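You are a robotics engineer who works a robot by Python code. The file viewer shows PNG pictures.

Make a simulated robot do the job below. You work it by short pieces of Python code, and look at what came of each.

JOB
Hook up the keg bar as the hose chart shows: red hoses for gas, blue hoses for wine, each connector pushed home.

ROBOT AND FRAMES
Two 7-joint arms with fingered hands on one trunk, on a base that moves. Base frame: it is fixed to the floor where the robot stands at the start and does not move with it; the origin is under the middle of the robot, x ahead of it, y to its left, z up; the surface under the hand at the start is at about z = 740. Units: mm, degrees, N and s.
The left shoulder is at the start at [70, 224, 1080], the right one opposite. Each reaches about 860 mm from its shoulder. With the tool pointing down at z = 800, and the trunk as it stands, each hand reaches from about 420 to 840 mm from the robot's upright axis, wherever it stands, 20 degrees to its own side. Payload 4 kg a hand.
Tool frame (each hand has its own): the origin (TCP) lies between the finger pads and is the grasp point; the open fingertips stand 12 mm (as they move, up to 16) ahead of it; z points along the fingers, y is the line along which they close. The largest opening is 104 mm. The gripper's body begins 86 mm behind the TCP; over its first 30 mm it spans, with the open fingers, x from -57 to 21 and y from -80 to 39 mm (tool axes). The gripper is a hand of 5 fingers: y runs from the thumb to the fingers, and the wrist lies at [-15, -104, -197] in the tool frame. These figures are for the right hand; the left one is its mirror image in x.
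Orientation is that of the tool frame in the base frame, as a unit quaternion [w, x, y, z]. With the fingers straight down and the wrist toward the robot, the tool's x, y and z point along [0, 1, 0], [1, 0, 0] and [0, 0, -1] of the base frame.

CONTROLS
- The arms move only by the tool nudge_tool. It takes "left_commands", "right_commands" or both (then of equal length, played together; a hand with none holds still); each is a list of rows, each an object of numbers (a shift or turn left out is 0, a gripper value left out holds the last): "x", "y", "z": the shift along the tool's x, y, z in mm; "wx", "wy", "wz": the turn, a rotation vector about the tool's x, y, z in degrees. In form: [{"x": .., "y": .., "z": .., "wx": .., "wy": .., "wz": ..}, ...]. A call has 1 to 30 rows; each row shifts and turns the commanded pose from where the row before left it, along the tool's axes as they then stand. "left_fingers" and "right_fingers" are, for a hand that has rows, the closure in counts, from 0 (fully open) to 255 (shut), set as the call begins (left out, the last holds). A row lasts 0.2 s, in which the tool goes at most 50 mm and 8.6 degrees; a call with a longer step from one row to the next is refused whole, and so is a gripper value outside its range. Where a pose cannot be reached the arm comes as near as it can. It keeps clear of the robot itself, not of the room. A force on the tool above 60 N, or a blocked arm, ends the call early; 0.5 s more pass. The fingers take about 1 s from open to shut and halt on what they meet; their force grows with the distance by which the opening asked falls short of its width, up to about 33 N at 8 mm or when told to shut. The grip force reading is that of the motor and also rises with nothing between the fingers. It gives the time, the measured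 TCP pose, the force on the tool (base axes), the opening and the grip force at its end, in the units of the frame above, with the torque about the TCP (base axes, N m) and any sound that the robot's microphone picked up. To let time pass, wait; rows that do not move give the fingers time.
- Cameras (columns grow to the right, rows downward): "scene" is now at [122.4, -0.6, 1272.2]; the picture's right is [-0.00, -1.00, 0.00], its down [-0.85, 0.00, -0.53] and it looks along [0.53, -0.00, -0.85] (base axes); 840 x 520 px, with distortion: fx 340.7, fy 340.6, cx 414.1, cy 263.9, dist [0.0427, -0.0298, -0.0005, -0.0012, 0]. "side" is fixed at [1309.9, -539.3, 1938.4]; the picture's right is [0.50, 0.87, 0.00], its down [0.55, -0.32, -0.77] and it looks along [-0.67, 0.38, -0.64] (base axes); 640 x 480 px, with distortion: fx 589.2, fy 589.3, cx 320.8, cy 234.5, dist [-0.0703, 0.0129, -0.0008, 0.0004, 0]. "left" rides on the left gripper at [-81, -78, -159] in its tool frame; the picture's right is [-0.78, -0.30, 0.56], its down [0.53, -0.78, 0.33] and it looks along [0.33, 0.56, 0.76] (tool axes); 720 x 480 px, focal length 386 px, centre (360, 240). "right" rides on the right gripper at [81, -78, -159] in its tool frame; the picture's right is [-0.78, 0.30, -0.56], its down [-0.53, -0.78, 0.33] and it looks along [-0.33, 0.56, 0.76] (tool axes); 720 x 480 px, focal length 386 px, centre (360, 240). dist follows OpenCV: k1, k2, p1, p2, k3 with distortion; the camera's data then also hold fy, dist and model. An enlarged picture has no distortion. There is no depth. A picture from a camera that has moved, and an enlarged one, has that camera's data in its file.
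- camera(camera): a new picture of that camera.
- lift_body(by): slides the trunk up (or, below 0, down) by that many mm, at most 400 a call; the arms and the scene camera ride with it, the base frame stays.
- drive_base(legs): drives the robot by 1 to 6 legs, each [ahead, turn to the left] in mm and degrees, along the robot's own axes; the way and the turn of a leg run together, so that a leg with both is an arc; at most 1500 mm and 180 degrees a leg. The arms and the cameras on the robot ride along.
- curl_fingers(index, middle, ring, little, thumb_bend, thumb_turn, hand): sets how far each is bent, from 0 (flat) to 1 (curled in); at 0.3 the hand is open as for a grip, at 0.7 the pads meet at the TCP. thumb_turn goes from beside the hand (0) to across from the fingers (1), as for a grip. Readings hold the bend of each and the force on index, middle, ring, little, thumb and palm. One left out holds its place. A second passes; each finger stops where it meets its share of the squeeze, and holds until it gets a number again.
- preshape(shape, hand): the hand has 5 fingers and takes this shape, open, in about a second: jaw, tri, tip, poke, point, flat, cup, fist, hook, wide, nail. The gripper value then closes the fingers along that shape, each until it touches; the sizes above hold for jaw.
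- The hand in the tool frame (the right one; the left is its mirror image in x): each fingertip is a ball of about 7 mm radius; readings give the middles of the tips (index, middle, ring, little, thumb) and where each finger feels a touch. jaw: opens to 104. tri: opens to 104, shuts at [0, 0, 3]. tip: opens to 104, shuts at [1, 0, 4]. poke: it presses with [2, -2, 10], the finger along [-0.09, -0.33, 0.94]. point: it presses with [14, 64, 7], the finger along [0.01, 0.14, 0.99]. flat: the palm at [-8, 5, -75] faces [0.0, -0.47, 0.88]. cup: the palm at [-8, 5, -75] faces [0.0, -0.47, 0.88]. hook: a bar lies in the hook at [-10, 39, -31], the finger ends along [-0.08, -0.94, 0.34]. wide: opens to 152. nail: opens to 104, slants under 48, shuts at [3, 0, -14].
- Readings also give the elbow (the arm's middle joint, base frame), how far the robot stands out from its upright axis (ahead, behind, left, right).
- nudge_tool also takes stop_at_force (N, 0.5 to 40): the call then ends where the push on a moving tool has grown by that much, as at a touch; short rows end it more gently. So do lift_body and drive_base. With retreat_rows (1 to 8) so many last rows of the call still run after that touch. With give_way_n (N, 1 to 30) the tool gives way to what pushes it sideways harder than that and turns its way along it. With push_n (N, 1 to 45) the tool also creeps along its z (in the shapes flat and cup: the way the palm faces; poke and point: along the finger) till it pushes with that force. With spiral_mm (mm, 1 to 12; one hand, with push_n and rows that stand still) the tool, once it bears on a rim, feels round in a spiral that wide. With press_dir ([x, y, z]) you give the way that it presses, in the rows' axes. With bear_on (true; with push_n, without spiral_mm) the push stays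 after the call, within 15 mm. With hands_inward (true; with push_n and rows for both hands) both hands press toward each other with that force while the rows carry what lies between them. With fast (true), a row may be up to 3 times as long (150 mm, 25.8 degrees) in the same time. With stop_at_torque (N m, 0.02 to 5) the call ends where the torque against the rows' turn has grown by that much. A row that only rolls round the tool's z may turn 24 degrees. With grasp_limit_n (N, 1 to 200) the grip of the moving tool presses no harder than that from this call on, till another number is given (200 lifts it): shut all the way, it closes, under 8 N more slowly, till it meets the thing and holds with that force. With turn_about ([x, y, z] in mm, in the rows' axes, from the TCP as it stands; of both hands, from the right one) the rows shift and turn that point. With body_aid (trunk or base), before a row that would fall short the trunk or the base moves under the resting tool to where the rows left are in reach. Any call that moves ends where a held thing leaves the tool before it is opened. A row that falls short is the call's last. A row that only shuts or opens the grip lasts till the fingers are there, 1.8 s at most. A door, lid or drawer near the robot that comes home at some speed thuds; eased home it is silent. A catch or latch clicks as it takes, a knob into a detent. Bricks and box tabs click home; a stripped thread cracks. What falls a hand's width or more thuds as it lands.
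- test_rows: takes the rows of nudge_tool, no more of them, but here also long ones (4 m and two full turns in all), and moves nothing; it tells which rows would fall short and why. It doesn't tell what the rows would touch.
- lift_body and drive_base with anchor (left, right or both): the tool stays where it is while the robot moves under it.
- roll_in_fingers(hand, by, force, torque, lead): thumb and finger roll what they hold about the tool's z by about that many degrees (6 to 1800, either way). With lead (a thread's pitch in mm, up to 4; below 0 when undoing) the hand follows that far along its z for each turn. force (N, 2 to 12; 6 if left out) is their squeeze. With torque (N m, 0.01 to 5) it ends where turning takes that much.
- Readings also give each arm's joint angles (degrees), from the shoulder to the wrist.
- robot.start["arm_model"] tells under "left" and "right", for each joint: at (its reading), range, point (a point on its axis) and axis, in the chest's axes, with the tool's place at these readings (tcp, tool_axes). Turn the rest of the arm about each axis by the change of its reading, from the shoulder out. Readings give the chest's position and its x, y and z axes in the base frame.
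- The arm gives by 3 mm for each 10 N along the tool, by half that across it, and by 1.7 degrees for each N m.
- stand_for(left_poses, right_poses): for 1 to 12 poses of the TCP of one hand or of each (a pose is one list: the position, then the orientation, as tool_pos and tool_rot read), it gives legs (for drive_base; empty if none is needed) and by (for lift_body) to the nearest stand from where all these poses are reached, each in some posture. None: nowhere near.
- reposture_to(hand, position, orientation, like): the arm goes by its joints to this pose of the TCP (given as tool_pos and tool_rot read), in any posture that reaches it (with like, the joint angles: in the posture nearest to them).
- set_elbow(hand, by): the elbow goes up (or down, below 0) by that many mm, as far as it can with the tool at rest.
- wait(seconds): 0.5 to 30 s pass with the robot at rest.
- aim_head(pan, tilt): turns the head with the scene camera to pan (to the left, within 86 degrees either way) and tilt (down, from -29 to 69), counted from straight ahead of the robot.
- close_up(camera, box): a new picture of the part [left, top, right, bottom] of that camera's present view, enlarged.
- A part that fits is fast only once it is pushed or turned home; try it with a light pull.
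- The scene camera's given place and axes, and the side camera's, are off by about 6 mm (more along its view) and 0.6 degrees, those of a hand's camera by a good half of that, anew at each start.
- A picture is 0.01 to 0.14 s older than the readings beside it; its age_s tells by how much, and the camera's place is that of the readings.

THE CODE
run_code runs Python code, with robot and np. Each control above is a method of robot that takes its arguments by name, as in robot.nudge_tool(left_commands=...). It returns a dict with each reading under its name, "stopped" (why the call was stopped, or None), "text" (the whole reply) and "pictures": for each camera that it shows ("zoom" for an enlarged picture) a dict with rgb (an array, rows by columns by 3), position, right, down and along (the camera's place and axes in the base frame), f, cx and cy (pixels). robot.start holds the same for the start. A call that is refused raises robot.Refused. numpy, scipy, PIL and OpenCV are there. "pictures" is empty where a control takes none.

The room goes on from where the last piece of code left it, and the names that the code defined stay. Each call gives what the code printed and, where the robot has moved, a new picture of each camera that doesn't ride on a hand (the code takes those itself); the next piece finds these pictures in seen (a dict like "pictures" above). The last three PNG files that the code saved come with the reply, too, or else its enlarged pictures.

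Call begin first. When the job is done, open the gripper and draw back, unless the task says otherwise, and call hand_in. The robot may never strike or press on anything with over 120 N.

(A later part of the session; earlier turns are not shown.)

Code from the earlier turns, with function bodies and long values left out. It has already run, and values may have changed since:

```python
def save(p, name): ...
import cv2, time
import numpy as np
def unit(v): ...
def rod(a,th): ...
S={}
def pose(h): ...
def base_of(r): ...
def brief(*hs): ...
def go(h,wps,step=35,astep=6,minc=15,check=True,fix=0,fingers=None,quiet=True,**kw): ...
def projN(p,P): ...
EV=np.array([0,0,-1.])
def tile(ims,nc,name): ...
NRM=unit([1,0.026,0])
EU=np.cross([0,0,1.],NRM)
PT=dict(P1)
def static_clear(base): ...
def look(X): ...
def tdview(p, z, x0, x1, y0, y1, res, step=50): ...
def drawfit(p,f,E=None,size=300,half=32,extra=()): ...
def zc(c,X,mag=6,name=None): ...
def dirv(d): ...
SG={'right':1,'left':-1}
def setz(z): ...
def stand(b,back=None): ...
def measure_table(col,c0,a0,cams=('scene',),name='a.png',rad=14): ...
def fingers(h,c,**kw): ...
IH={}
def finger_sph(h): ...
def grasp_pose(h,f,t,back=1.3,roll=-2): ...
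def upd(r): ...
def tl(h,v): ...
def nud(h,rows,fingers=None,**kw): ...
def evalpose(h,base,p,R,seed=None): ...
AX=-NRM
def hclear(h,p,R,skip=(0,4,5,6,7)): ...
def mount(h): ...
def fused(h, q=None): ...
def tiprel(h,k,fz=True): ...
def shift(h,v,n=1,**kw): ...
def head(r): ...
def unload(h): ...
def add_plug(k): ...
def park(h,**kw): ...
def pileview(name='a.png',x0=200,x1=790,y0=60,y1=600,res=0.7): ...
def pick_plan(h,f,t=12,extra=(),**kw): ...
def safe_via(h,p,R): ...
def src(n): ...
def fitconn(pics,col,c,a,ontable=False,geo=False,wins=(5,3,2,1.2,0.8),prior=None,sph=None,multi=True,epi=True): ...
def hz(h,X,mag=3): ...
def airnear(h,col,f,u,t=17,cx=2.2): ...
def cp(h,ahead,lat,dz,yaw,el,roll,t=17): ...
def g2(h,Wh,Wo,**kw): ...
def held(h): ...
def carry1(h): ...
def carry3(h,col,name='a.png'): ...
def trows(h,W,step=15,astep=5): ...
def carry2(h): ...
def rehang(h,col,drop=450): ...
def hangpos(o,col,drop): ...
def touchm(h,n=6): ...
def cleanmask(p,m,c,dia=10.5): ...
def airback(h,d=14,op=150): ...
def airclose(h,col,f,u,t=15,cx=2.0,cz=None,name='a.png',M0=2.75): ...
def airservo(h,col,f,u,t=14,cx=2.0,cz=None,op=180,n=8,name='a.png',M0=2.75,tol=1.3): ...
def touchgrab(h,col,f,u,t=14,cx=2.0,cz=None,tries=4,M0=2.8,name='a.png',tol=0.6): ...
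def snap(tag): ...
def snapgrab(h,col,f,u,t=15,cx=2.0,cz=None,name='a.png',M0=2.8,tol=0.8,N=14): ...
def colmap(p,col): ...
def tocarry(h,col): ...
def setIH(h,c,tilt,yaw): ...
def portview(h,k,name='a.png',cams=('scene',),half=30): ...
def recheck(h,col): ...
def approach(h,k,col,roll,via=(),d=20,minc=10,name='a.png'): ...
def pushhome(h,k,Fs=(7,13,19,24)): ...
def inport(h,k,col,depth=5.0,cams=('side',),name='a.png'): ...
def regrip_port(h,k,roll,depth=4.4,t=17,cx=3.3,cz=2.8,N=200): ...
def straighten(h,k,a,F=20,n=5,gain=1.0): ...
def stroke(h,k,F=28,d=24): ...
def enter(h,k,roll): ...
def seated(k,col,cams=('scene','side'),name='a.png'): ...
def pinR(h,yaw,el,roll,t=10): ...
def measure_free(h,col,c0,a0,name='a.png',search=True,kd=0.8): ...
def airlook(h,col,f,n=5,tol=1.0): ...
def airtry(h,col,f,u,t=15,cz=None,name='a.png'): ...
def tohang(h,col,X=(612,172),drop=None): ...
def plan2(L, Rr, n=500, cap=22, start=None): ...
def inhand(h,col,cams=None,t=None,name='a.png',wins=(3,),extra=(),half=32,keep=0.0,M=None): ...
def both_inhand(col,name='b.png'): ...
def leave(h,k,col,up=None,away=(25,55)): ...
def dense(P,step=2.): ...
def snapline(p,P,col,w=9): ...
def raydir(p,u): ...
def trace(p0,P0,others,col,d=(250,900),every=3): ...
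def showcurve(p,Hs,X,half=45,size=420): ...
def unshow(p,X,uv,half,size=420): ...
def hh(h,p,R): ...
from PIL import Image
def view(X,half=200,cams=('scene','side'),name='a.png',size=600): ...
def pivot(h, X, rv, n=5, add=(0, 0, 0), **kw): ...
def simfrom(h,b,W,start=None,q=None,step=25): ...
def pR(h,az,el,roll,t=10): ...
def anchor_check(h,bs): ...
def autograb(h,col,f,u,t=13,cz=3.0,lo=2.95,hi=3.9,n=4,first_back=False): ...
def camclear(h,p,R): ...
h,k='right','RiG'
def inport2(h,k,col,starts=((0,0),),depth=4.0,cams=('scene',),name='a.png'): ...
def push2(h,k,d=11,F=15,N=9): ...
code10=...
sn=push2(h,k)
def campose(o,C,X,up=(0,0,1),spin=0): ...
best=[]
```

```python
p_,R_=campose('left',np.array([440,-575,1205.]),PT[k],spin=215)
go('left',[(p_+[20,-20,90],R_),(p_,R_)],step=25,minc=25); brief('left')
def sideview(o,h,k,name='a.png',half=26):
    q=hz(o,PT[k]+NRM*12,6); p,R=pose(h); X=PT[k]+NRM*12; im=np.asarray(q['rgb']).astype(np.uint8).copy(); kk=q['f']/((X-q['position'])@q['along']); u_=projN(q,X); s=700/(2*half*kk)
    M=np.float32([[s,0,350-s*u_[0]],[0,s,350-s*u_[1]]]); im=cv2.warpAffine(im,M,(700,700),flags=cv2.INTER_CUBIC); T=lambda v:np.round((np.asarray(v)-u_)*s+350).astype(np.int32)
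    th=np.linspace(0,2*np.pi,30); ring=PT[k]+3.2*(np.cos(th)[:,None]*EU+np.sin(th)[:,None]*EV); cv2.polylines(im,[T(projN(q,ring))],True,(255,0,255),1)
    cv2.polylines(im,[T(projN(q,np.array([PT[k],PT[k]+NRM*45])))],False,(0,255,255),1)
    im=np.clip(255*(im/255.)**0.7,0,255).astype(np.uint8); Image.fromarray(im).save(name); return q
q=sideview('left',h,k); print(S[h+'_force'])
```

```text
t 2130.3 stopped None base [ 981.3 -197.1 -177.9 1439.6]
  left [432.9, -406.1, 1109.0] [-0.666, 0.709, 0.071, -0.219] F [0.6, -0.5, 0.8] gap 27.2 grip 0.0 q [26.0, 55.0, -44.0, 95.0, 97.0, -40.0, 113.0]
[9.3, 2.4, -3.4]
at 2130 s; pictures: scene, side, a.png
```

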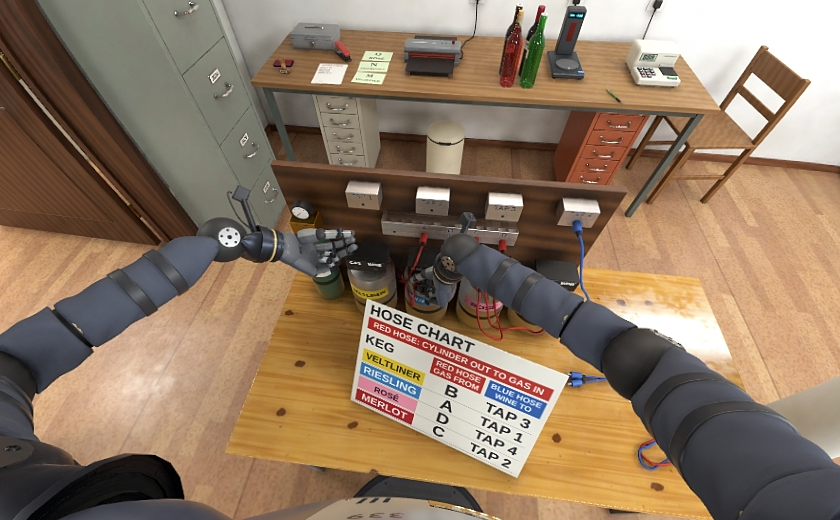

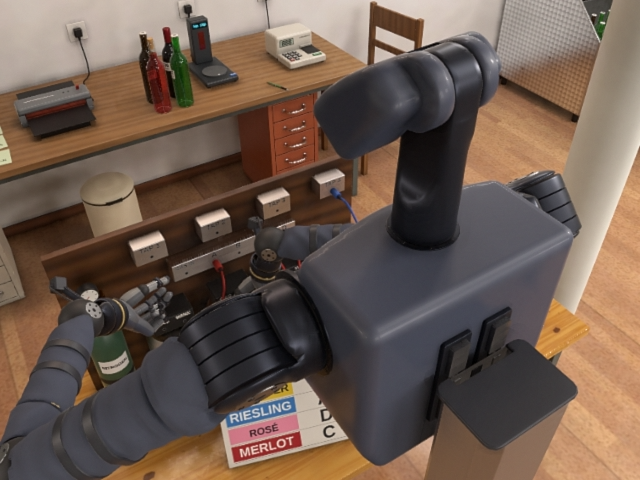

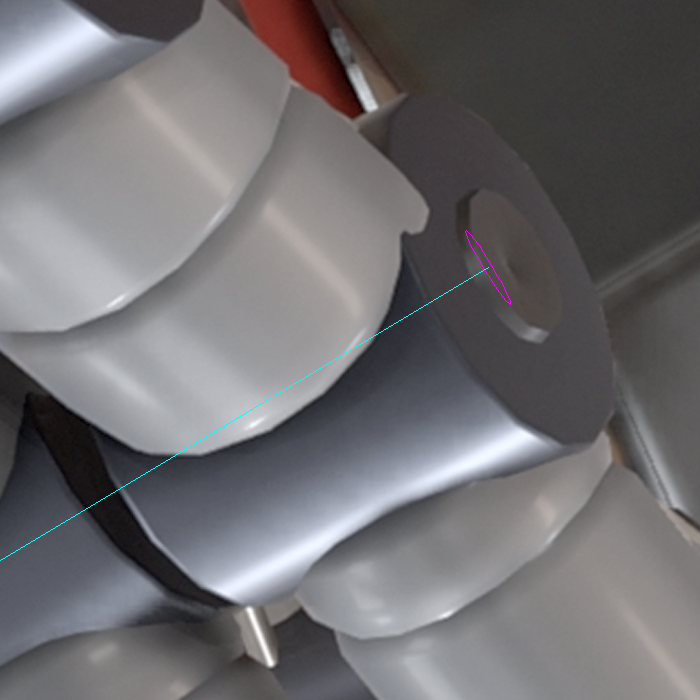

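```python
def campose(o,C,X,up=(0,0,1),spin=0,side=22):
    t,Mc=mount(o); z=unit(np.array(X,float)-C); x=unit(np.cross(z,up)); x=rod(z,np.radians(spin))@x; y=np.cross(z,x)
    Q=rod(y,np.radians(side*SG[o])); R=np.array([Q@x,y,Q@z]).T@Mc.T; return np.array(C,float)-R@t,R
p_,R_=campose('left',np.array([450,-570,1195.]),PT[k],spin=215); print(p_,hclear('left',p_,R_,skip=()))
go('left',[(p_,R_)],step=20,minc=25)
q=sideview('left',h,k); print(S[h+'_force'])
```

```text
[ 500.98 -423.97 1076.2 ] {'bar': (100, 24), 'chart': (70, 5), 'plugs': (195, 4)}
[9.5, 2.7, -2.9]
at 2132 s; pictures: scene, side, a.png
```

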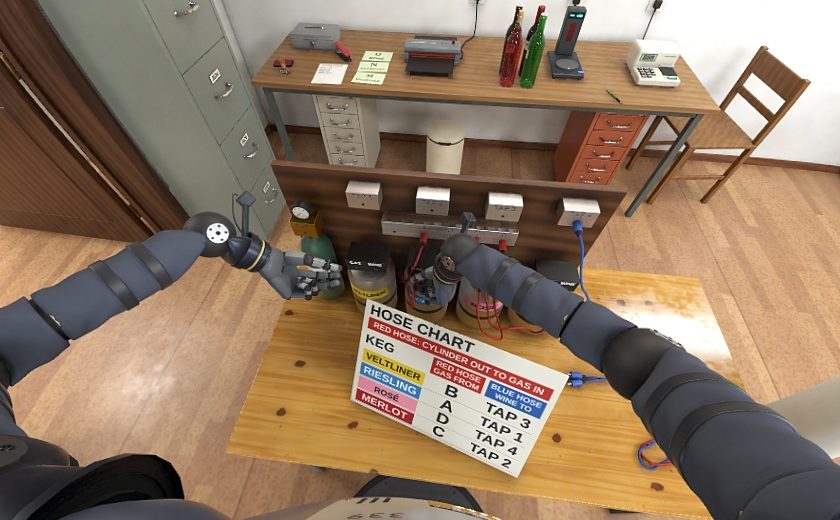

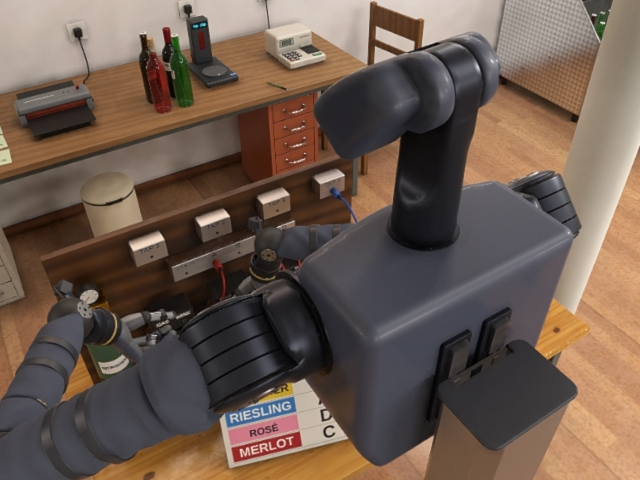

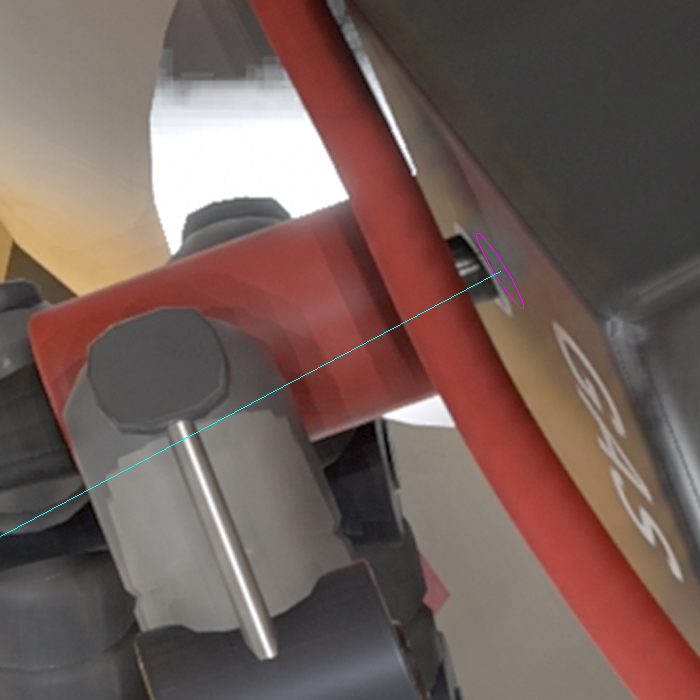

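```python
d=-np.array(q['down']); d=-(d-NRM*(d@NRM)); d=unit(d); print(d)
shift(h,d*4.0,n=3); nud(h,[{}]*2); print(tiprel(h,k)[0],S[h+'_force']); touchm(h,2)
q=sideview('left',h,k); portview(h,k,name='b.png')
```

```text
[-0.02  0.67  0.74]
[-1.34  1.97 -0.94] [9.5, 0.9, -5.0]
   touch z [4.9 4.8 4.1] M 4.60 dz [-0.5 -0.3 -0.1] dx [-1.5  2.9  0.8] x [10.  -6.4  1. ] y [ 6.   6.4 -8. ] gap 1.0 F [8.1, 16.2, 9.6]
at 2134 s; pictures: scene, side, a.png, b.png
```

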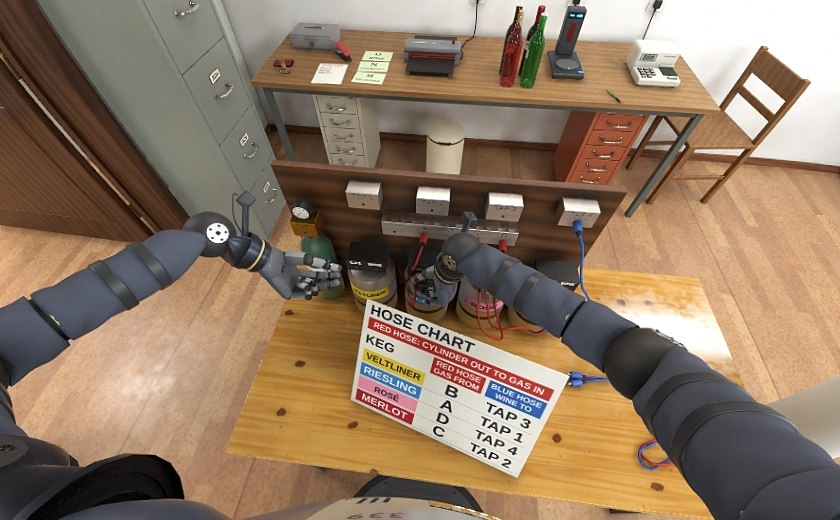

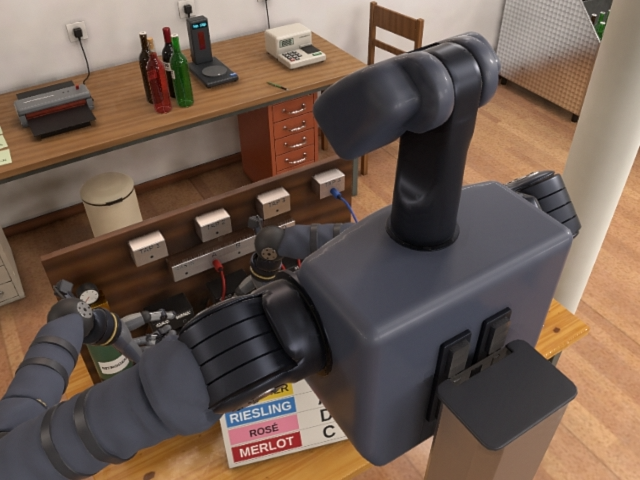

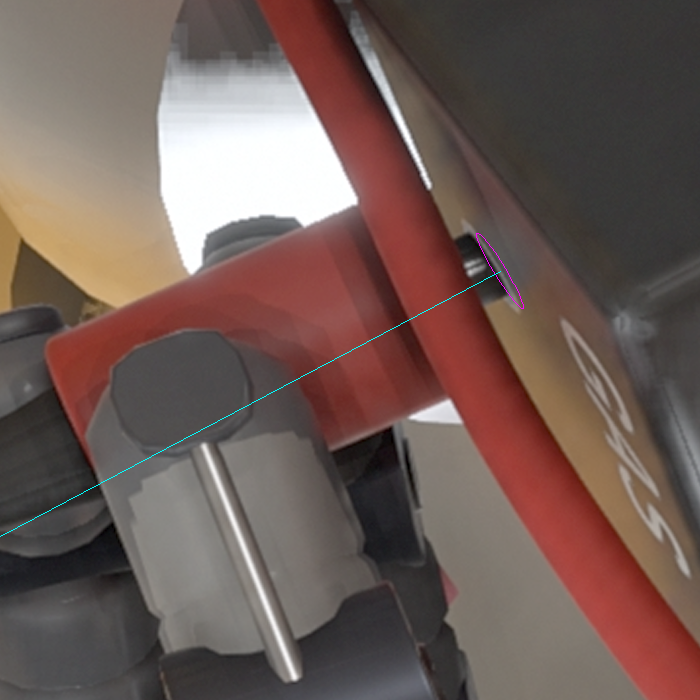

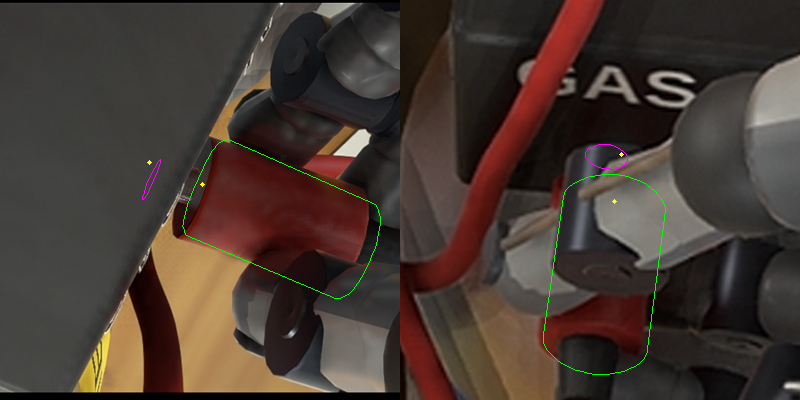

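```python
r=shift(h,AX*9+d*1.5+np.array([0,0,1.5]),n=4,stop_at_force=14); e,a=tiprel(h,k); print('push',r.get('heard'),bool(r['stopped']),S[h+'_force'],e); touchm(h,2)
q=sideview('left',h,k)
```

```text
push None False [18.1, 1.8, -8.0] [-3.7   1.79 -0.07]
   touch z [5.9 5.1 4. ] M 5.00 dz [-0.3  0.8 -0.2] dx [-1.   2.4  1. ] x [10.2 -7.   1.2] y [ 6.3  6.8 -8. ] gap 1.2 F [8.1, 20.2, 9.8]
at 2136 s; pictures: scene, side, a.png
```

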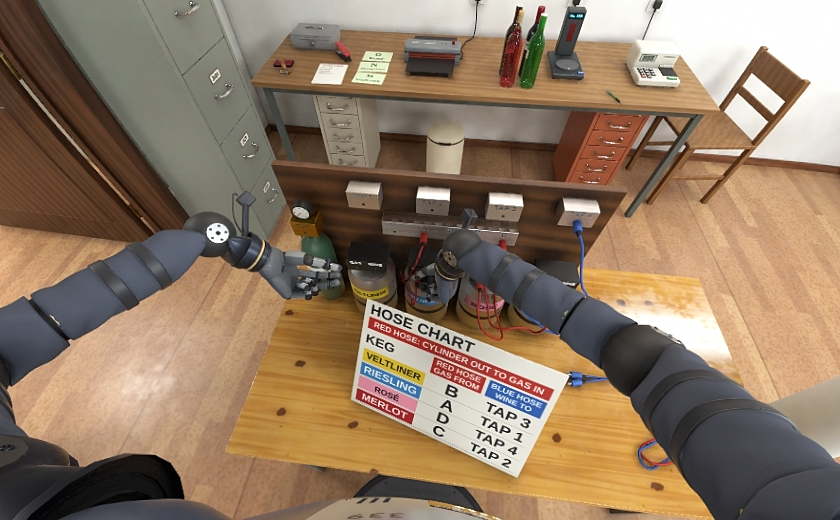

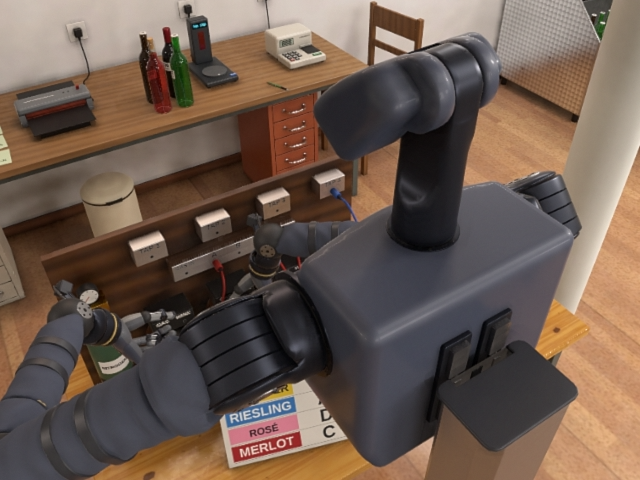

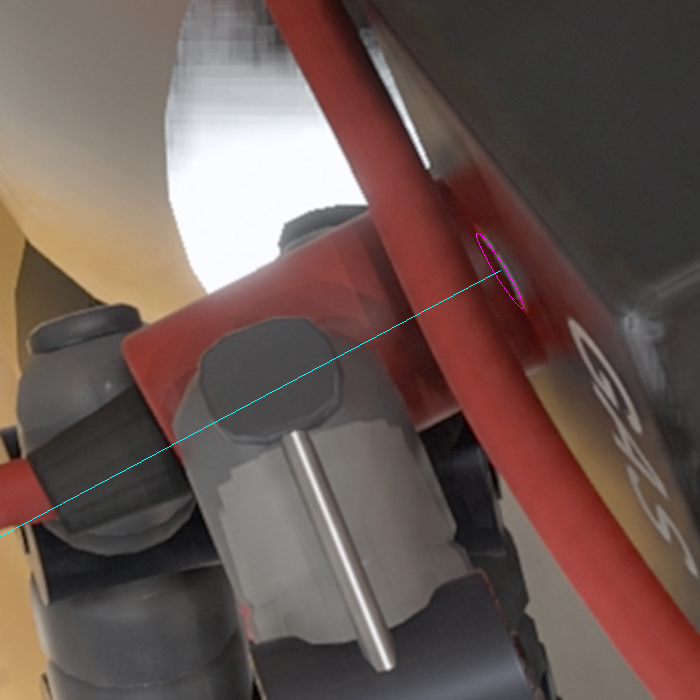

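```python
r=shift(h,AX*4+np.array([0,0,-2.5]),n=3,stop_at_force=9); e,a=tiprel(h,k); print('push',r.get('heard'),bool(r['stopped']),S[h+'_force'],e); touchm(h,2)
q=sideview('left',h,k)
```

```text
push None False [20.9, 1.7, -3.4] [-6.67  2.23  0.6 ]
   touch z [5.4 4.2 4.1] M 4.53 dz [-0.6  0.1 -0.2] dx [-0.3  1.8  0.5] x [10.2 -6.8  0.6] y [ 6.2  6.  -9.2] gap 1.1 F [7.3, 23.3, 11.7]
at 2137 s; pictures: scene, side, a.png
```

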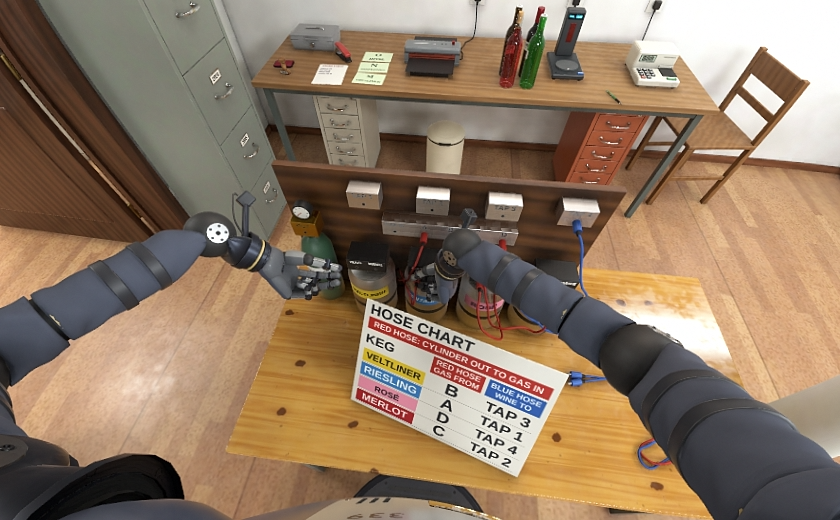

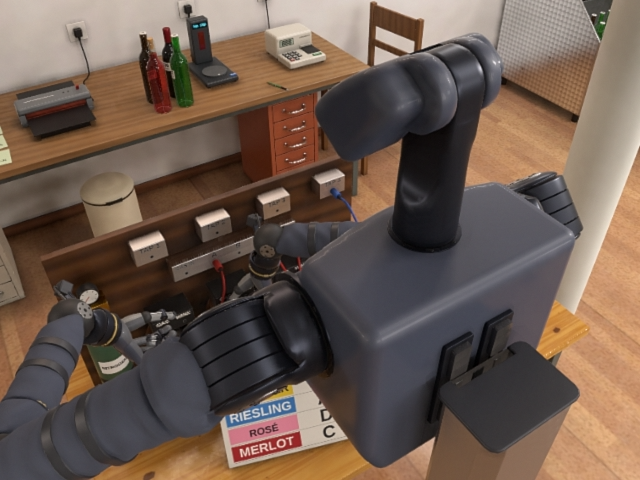

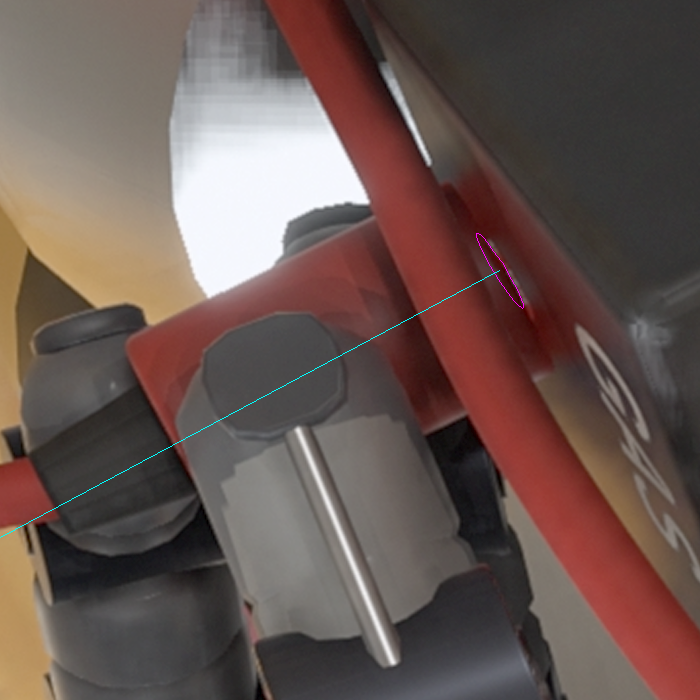

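```python
print(src('upd')[1] if src('upd') else None)
_upd0=upd; HEARD=[]
def upd(r):
    r=_upd0(r)
    if r.get('heard'): HEARD.append((r.get('t'),r['heard'])); print('   [heard]',r['heard'])
    return r
unload(h); nud(h,[{}]*3,255,grasp_limit_n=16); print(S[h+'_force'],tiprel(h,k)[0])
r=nud(h,[{}]*5,push_n=4,press_dir=tl(h,NRM)); print('pull',head(r),S[h+'_force'],tiprel(h,k)[0]); touchm(h,1)
q=sideview('left',h,k)
```

```text
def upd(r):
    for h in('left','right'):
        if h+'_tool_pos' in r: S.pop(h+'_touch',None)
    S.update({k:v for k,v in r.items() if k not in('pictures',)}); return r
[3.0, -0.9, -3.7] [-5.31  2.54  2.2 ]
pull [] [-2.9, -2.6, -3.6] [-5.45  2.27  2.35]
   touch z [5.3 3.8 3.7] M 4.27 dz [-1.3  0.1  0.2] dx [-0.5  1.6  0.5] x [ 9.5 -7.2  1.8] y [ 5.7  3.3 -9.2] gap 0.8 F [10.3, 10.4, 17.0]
at 2142 s; pictures: scene, side, a.png
```

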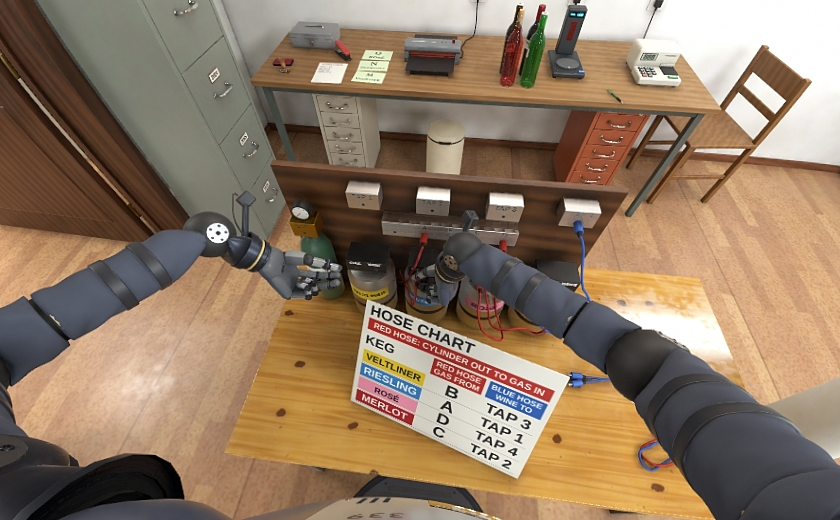

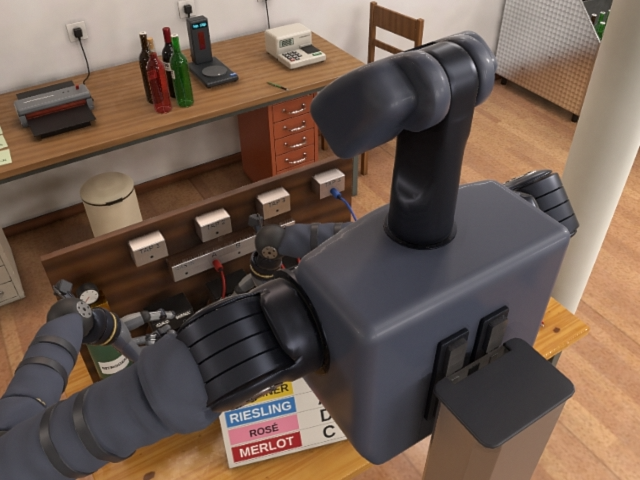

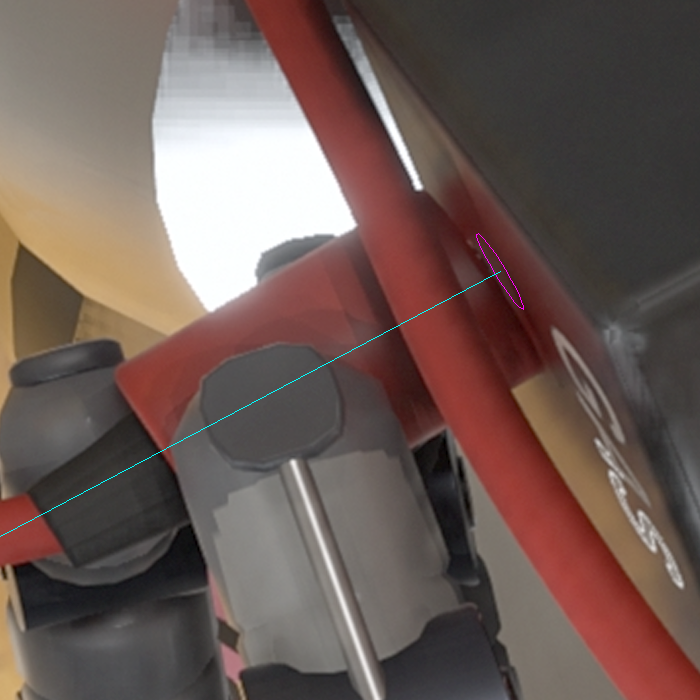

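```python
shift(h,AX*1.5+np.array([0,0,-1.5])); nud(h,[{}]*4,190)
p,R=pose(h); dn=unit(R[:,2]-AX*(R[:,2]@AX))
r=go(h,[(p-dn*25+NRM*4,R),(p-dn*45+NRM*12+[0,0,12],R)],check=False,step=8,stop_at_force=6); print(r['stopped']); IH.pop(h,None)
q=sideview('left',h,k,name='b.png')
p,R=pose(h); r=go(h,[(p+[10,0,90],R),(p+[35,40,220],R)],step=12,minc=6,stop_at_force=5); print(r['stopped'])
go(h,[park(h,dz=-60)],minc=10); p,R=pose('left'); go('left',[(p+[10,0,120],R),park('left',dz=-40,lat=250)],minc=15)
look(PT[k]); seated(k,'red',name='c.png',cams=('scene',)); add_plug(k); view([400,-230,1000],half=230,cams=('scene',))
```

```text
None
None
RiG seated: out 12.4 right 0.8 up 0.0 [40]
at 2164 s; pictures: scene, side, b.png, c.png, a.png
```

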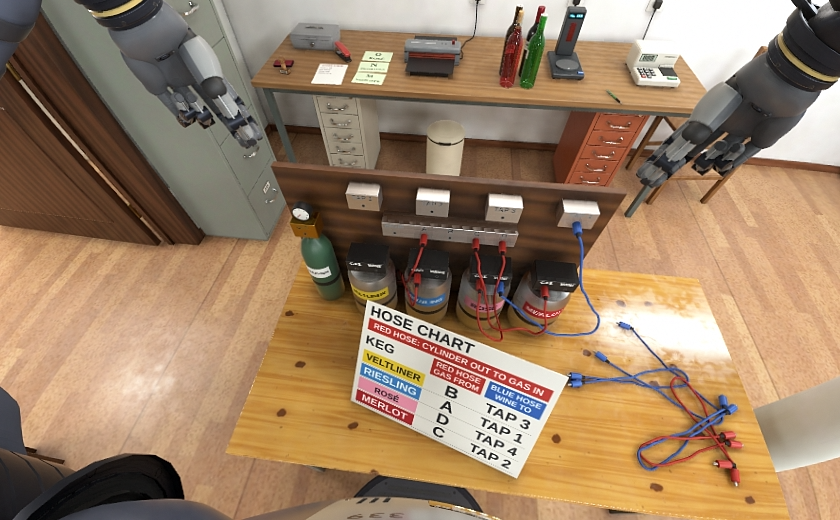

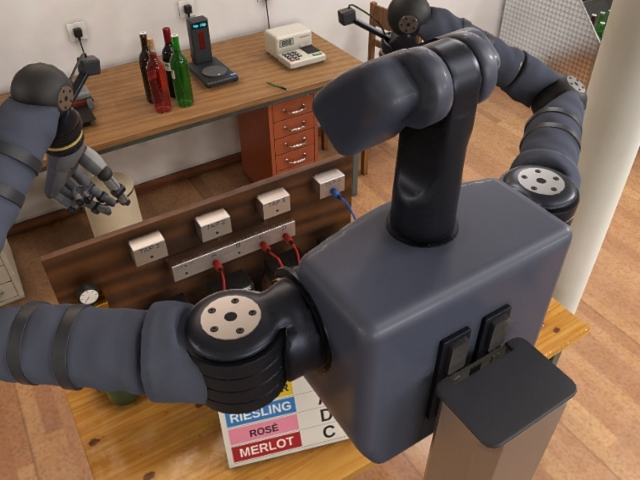

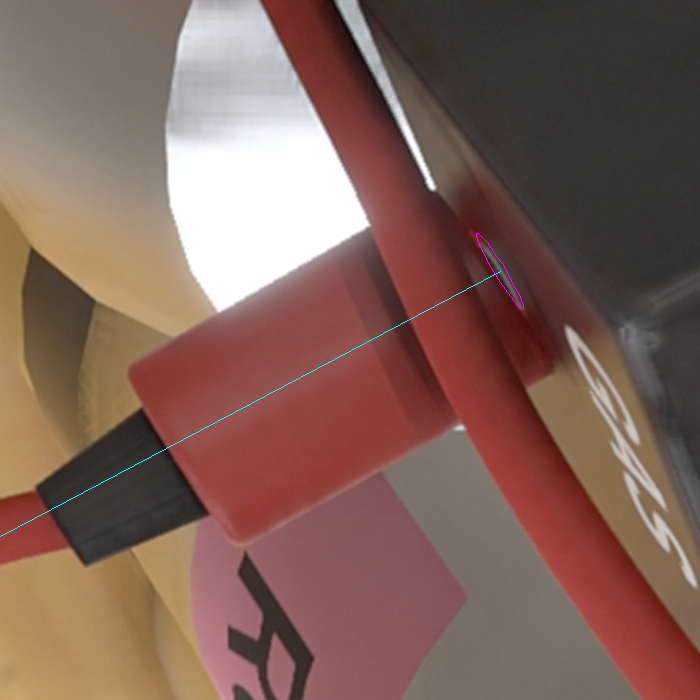

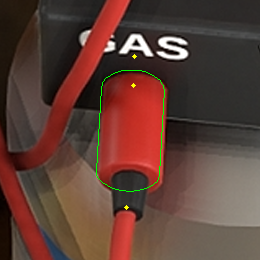

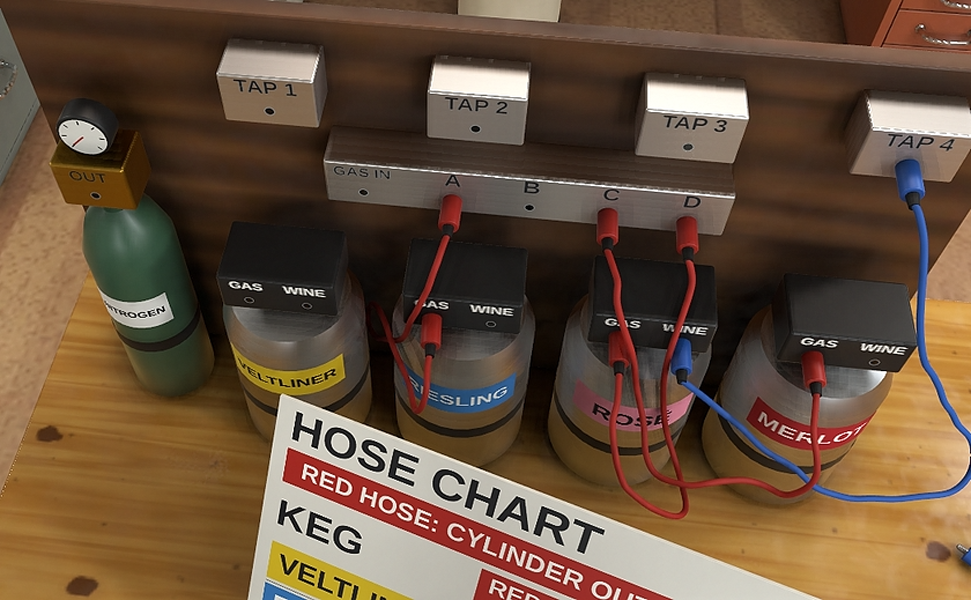

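```python
stand((1100,150,180,1400)); pp=pileview(x0=300,x1=790,y0=100,y1=600,res=0.5)
```

```text
drive clear [(128, False), (129, True)] end 176
base [1109.4, 146.9, 177.7]
at 2176 s; pictures: scene, side, a.png
```

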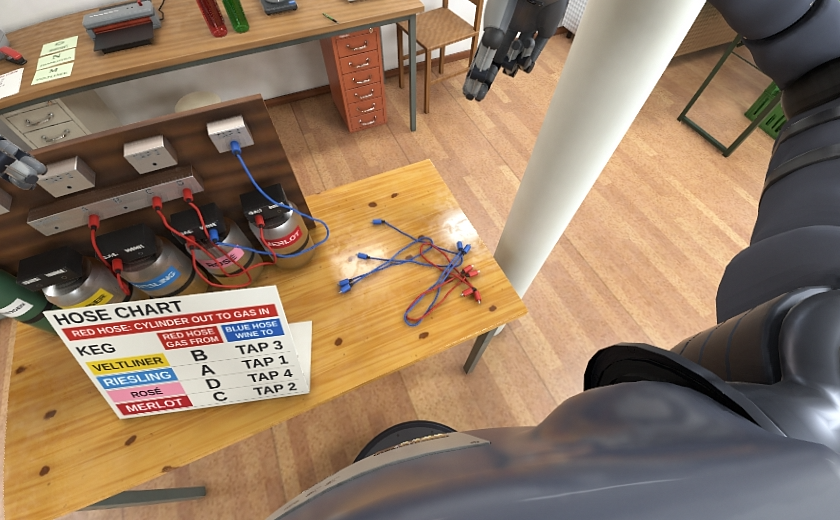

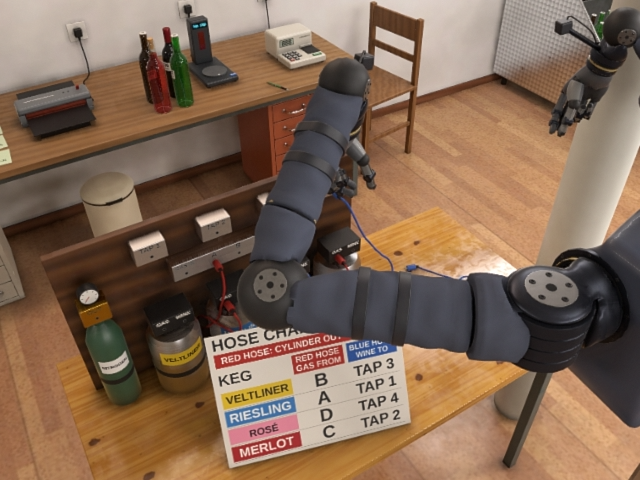

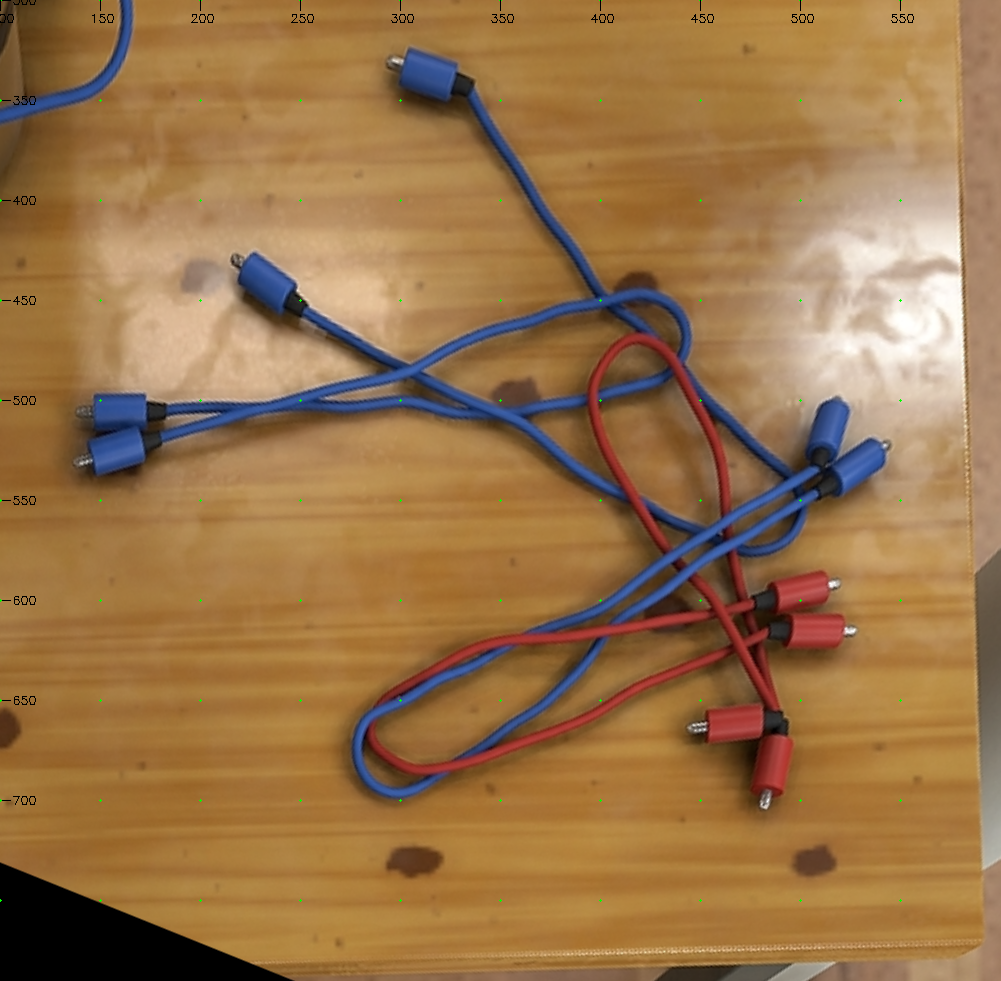

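```python
look([515,160,745]); q=zc('scene',np.array([515,165,747.]),mag=6); Image.fromarray(tdview(q,747.5,470,570,110,250,0.15)).save('c.png')
fa=measure_table('blue',np.array([526,158,747.5]),dirv(284),name='a.png',rad=8); fb=measure_table('blue',np.array([506,159,747.5]),dirv(270),name='b.png',rad=8)
print(pick_plan('right',fa,t=10,start=(1100,150,180,1250)))
print(pick_plan('right',fb,t=10,start=(1100,150,180,1250)))
```

```text
conn [525.47 158.72 747.05] 286.0 pitch -0.0 [63] (0.43, 0.174, 0.26, [])
conn [506.36 160.23 747.05] 270.1 pitch -0.0 [64] (0.28, 0.152, 0.07, [])
hand clear {'bar': (92, 8), 'chart': (73, 24), 'plugs': (176, 14)} {'bar': (92, 8), 'chart': (68, 24), 'plugs': (158, 14)}
here 30 stand [1100.  150.  180. 1250.] 30 [(32, [52, 21, -88, 75, 26, -39, 65]), (37, [64, 26, -92, 89, 34, -47, 69])]
((np.float64(1100.0), np.float64(150.0), np.float64(180.0), np.float64(1250.0)), 30)
hand clear {'bar': (84, 8), 'chart': (57, 24), 'plugs': (167, 24)} {'bar': (84, 8), 'chart': (48, 24), 'plugs': (158, 14)}
here 28 stand [1098.  148.  181. 1245.] 30 [(31, [55, 20, -93, 76, 19, -49, 88]), (36, [64, 25, -92, 89, 28, -59, 87])]
((np.float64(1098.2171544594341), np.float64(147.59780515466693), np.float64(181.1922292316342), np.float64(1245.2705700343063)), 30)
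at 2177 s; pictures: scene, side, c.png, a.png, b.png
```

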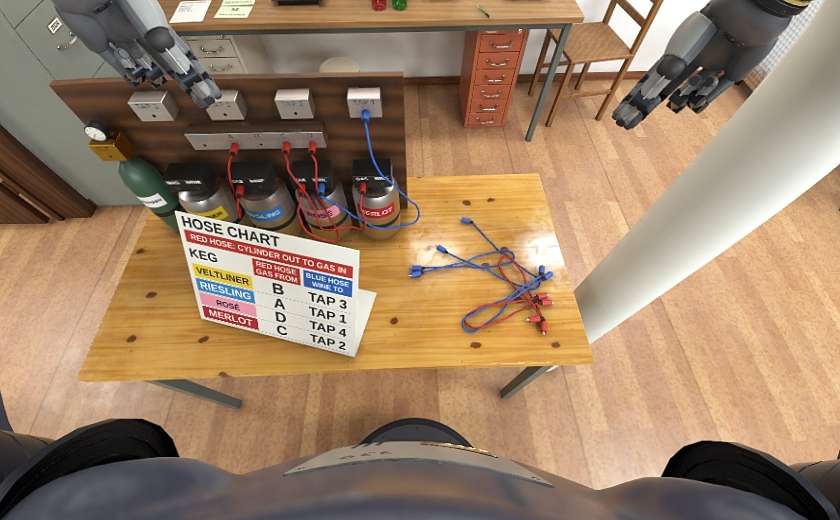

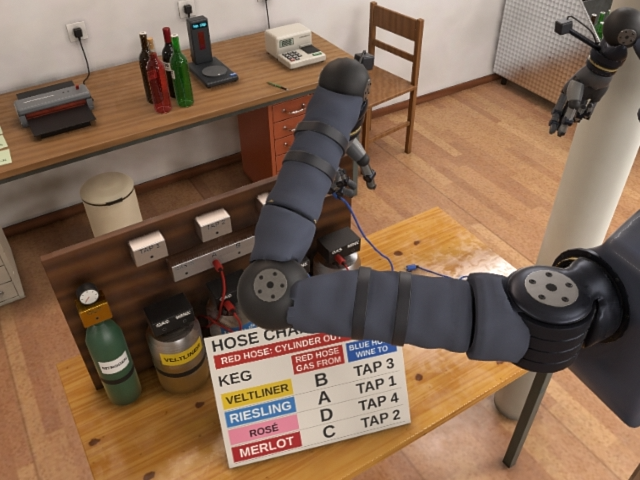

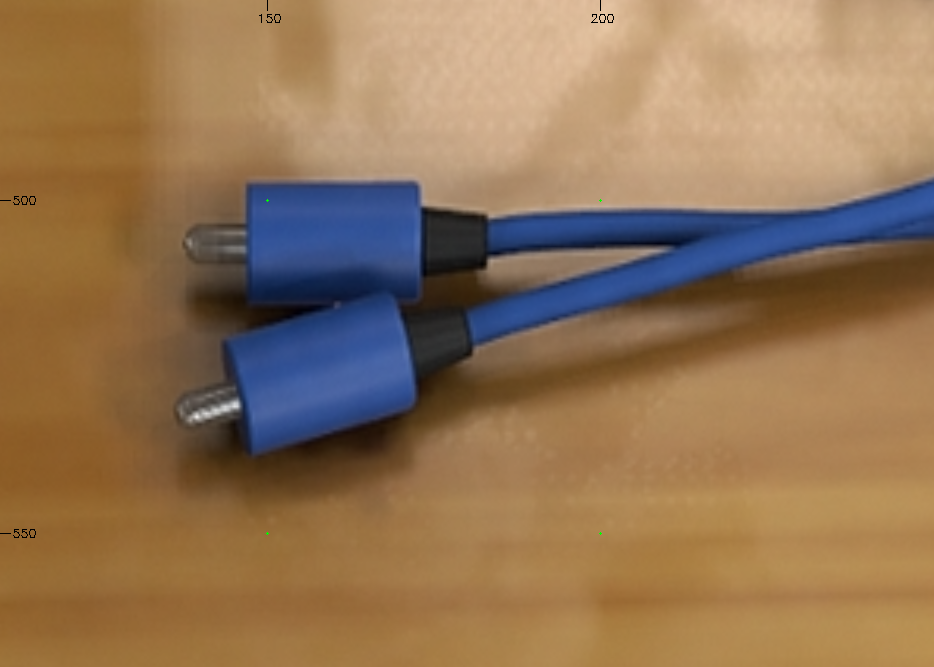

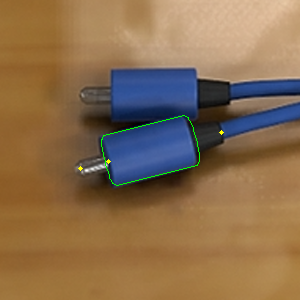

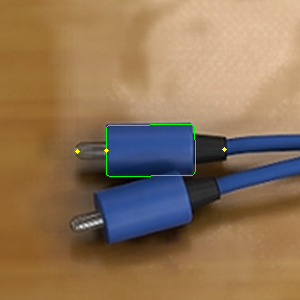

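```python
h='right'
go('left',[park('left',dz=-20,lat=250)],minc=15)
b=base_of(S); print(static_clear((b[0],b[1],b[2],1250))); setz(1250)
fingers(h,180); mt=np.array(S['right_fingertips'][1]); print(mt,S['right_fingertips'])
p,R=grasp_pose(h,fa,10); off=R@mt; print(p,p+off)
def tipat(x,y,z=755.8): return (np.array([x-off[0],y-off[1],z]),R)
go(h,[(safe_via(h,p,R)+[0,60,0],R),(p+[0,0,90],R),tipat(519,129,790),tipat(519,129,770)],minc=12); brief(h)
q=hz(h,fa['c'],2); save(q,'a.png'); print(fused(h)[0]+off)
```

```text
{'bar': 258, 'chart': 206, 'pillar': 183, 'plugs': 288, 'table': 428}
[-8.3 21.3  3.8] [[9.0, 22.5, 4.1], [-8.3, 21.3, 3.8], [-25.2, -6.9, -54.4], [-36.9, -9.0, -61.7], [0.0, -23.3, 2.6]]
[524.92 160.64 756.55] [502.21 161.96 752.11]
t 2184.7 stopped None base [1106.5  150.1  177.6 1250.5]
  right [542.2, 127.5, 768.4] [0.067, 0.797, -0.598, 0.059] F [-0.6, 0.3, -0.9] gap 29.6 grip 0.0 q [50.0, 15.0, -83.0, 75.0, 24.0, -44.0, 62.0]
[520.22 128.49 764.83]
at 2185 s; pictures: scene, side, a.png
```

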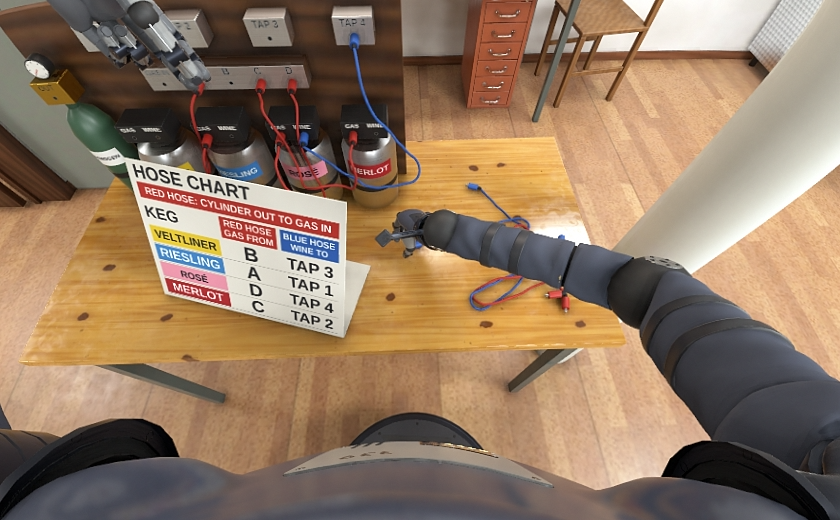

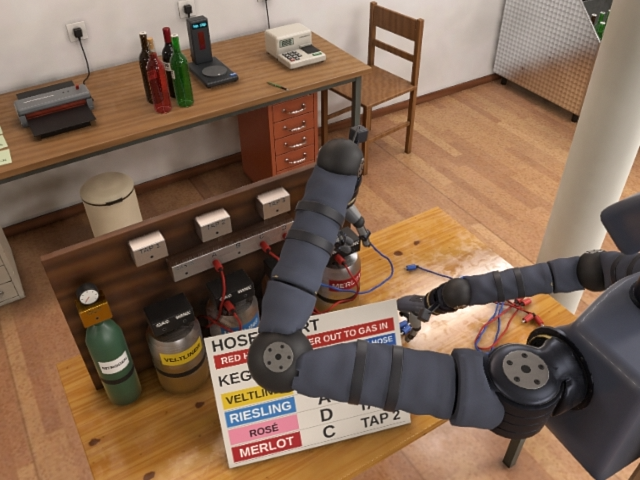

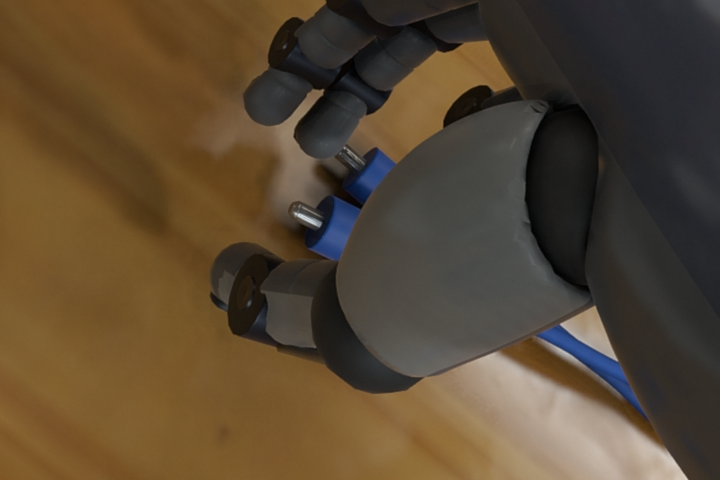

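```python
S[h+'_tool_pos']=fused(h)[0].tolist()
r=go(h,[tipat(519,130,755.3),tipat(518,137,755.3),tipat(508,141,755.3),tipat(500,150,755.3),tipat(497,165,755.3)],step=3,check=False,stop_at_force=4); print(r['stopped'],fused(h)[0]+off,S[h+'_force'])
q=hz(h,fa['c'],2); save(q,'a.png')
```

```text
None [496.2  162.83 750.91] [-0.3, -0.9, -0.4]
at 2190 s; pictures: scene, side, a.png
```

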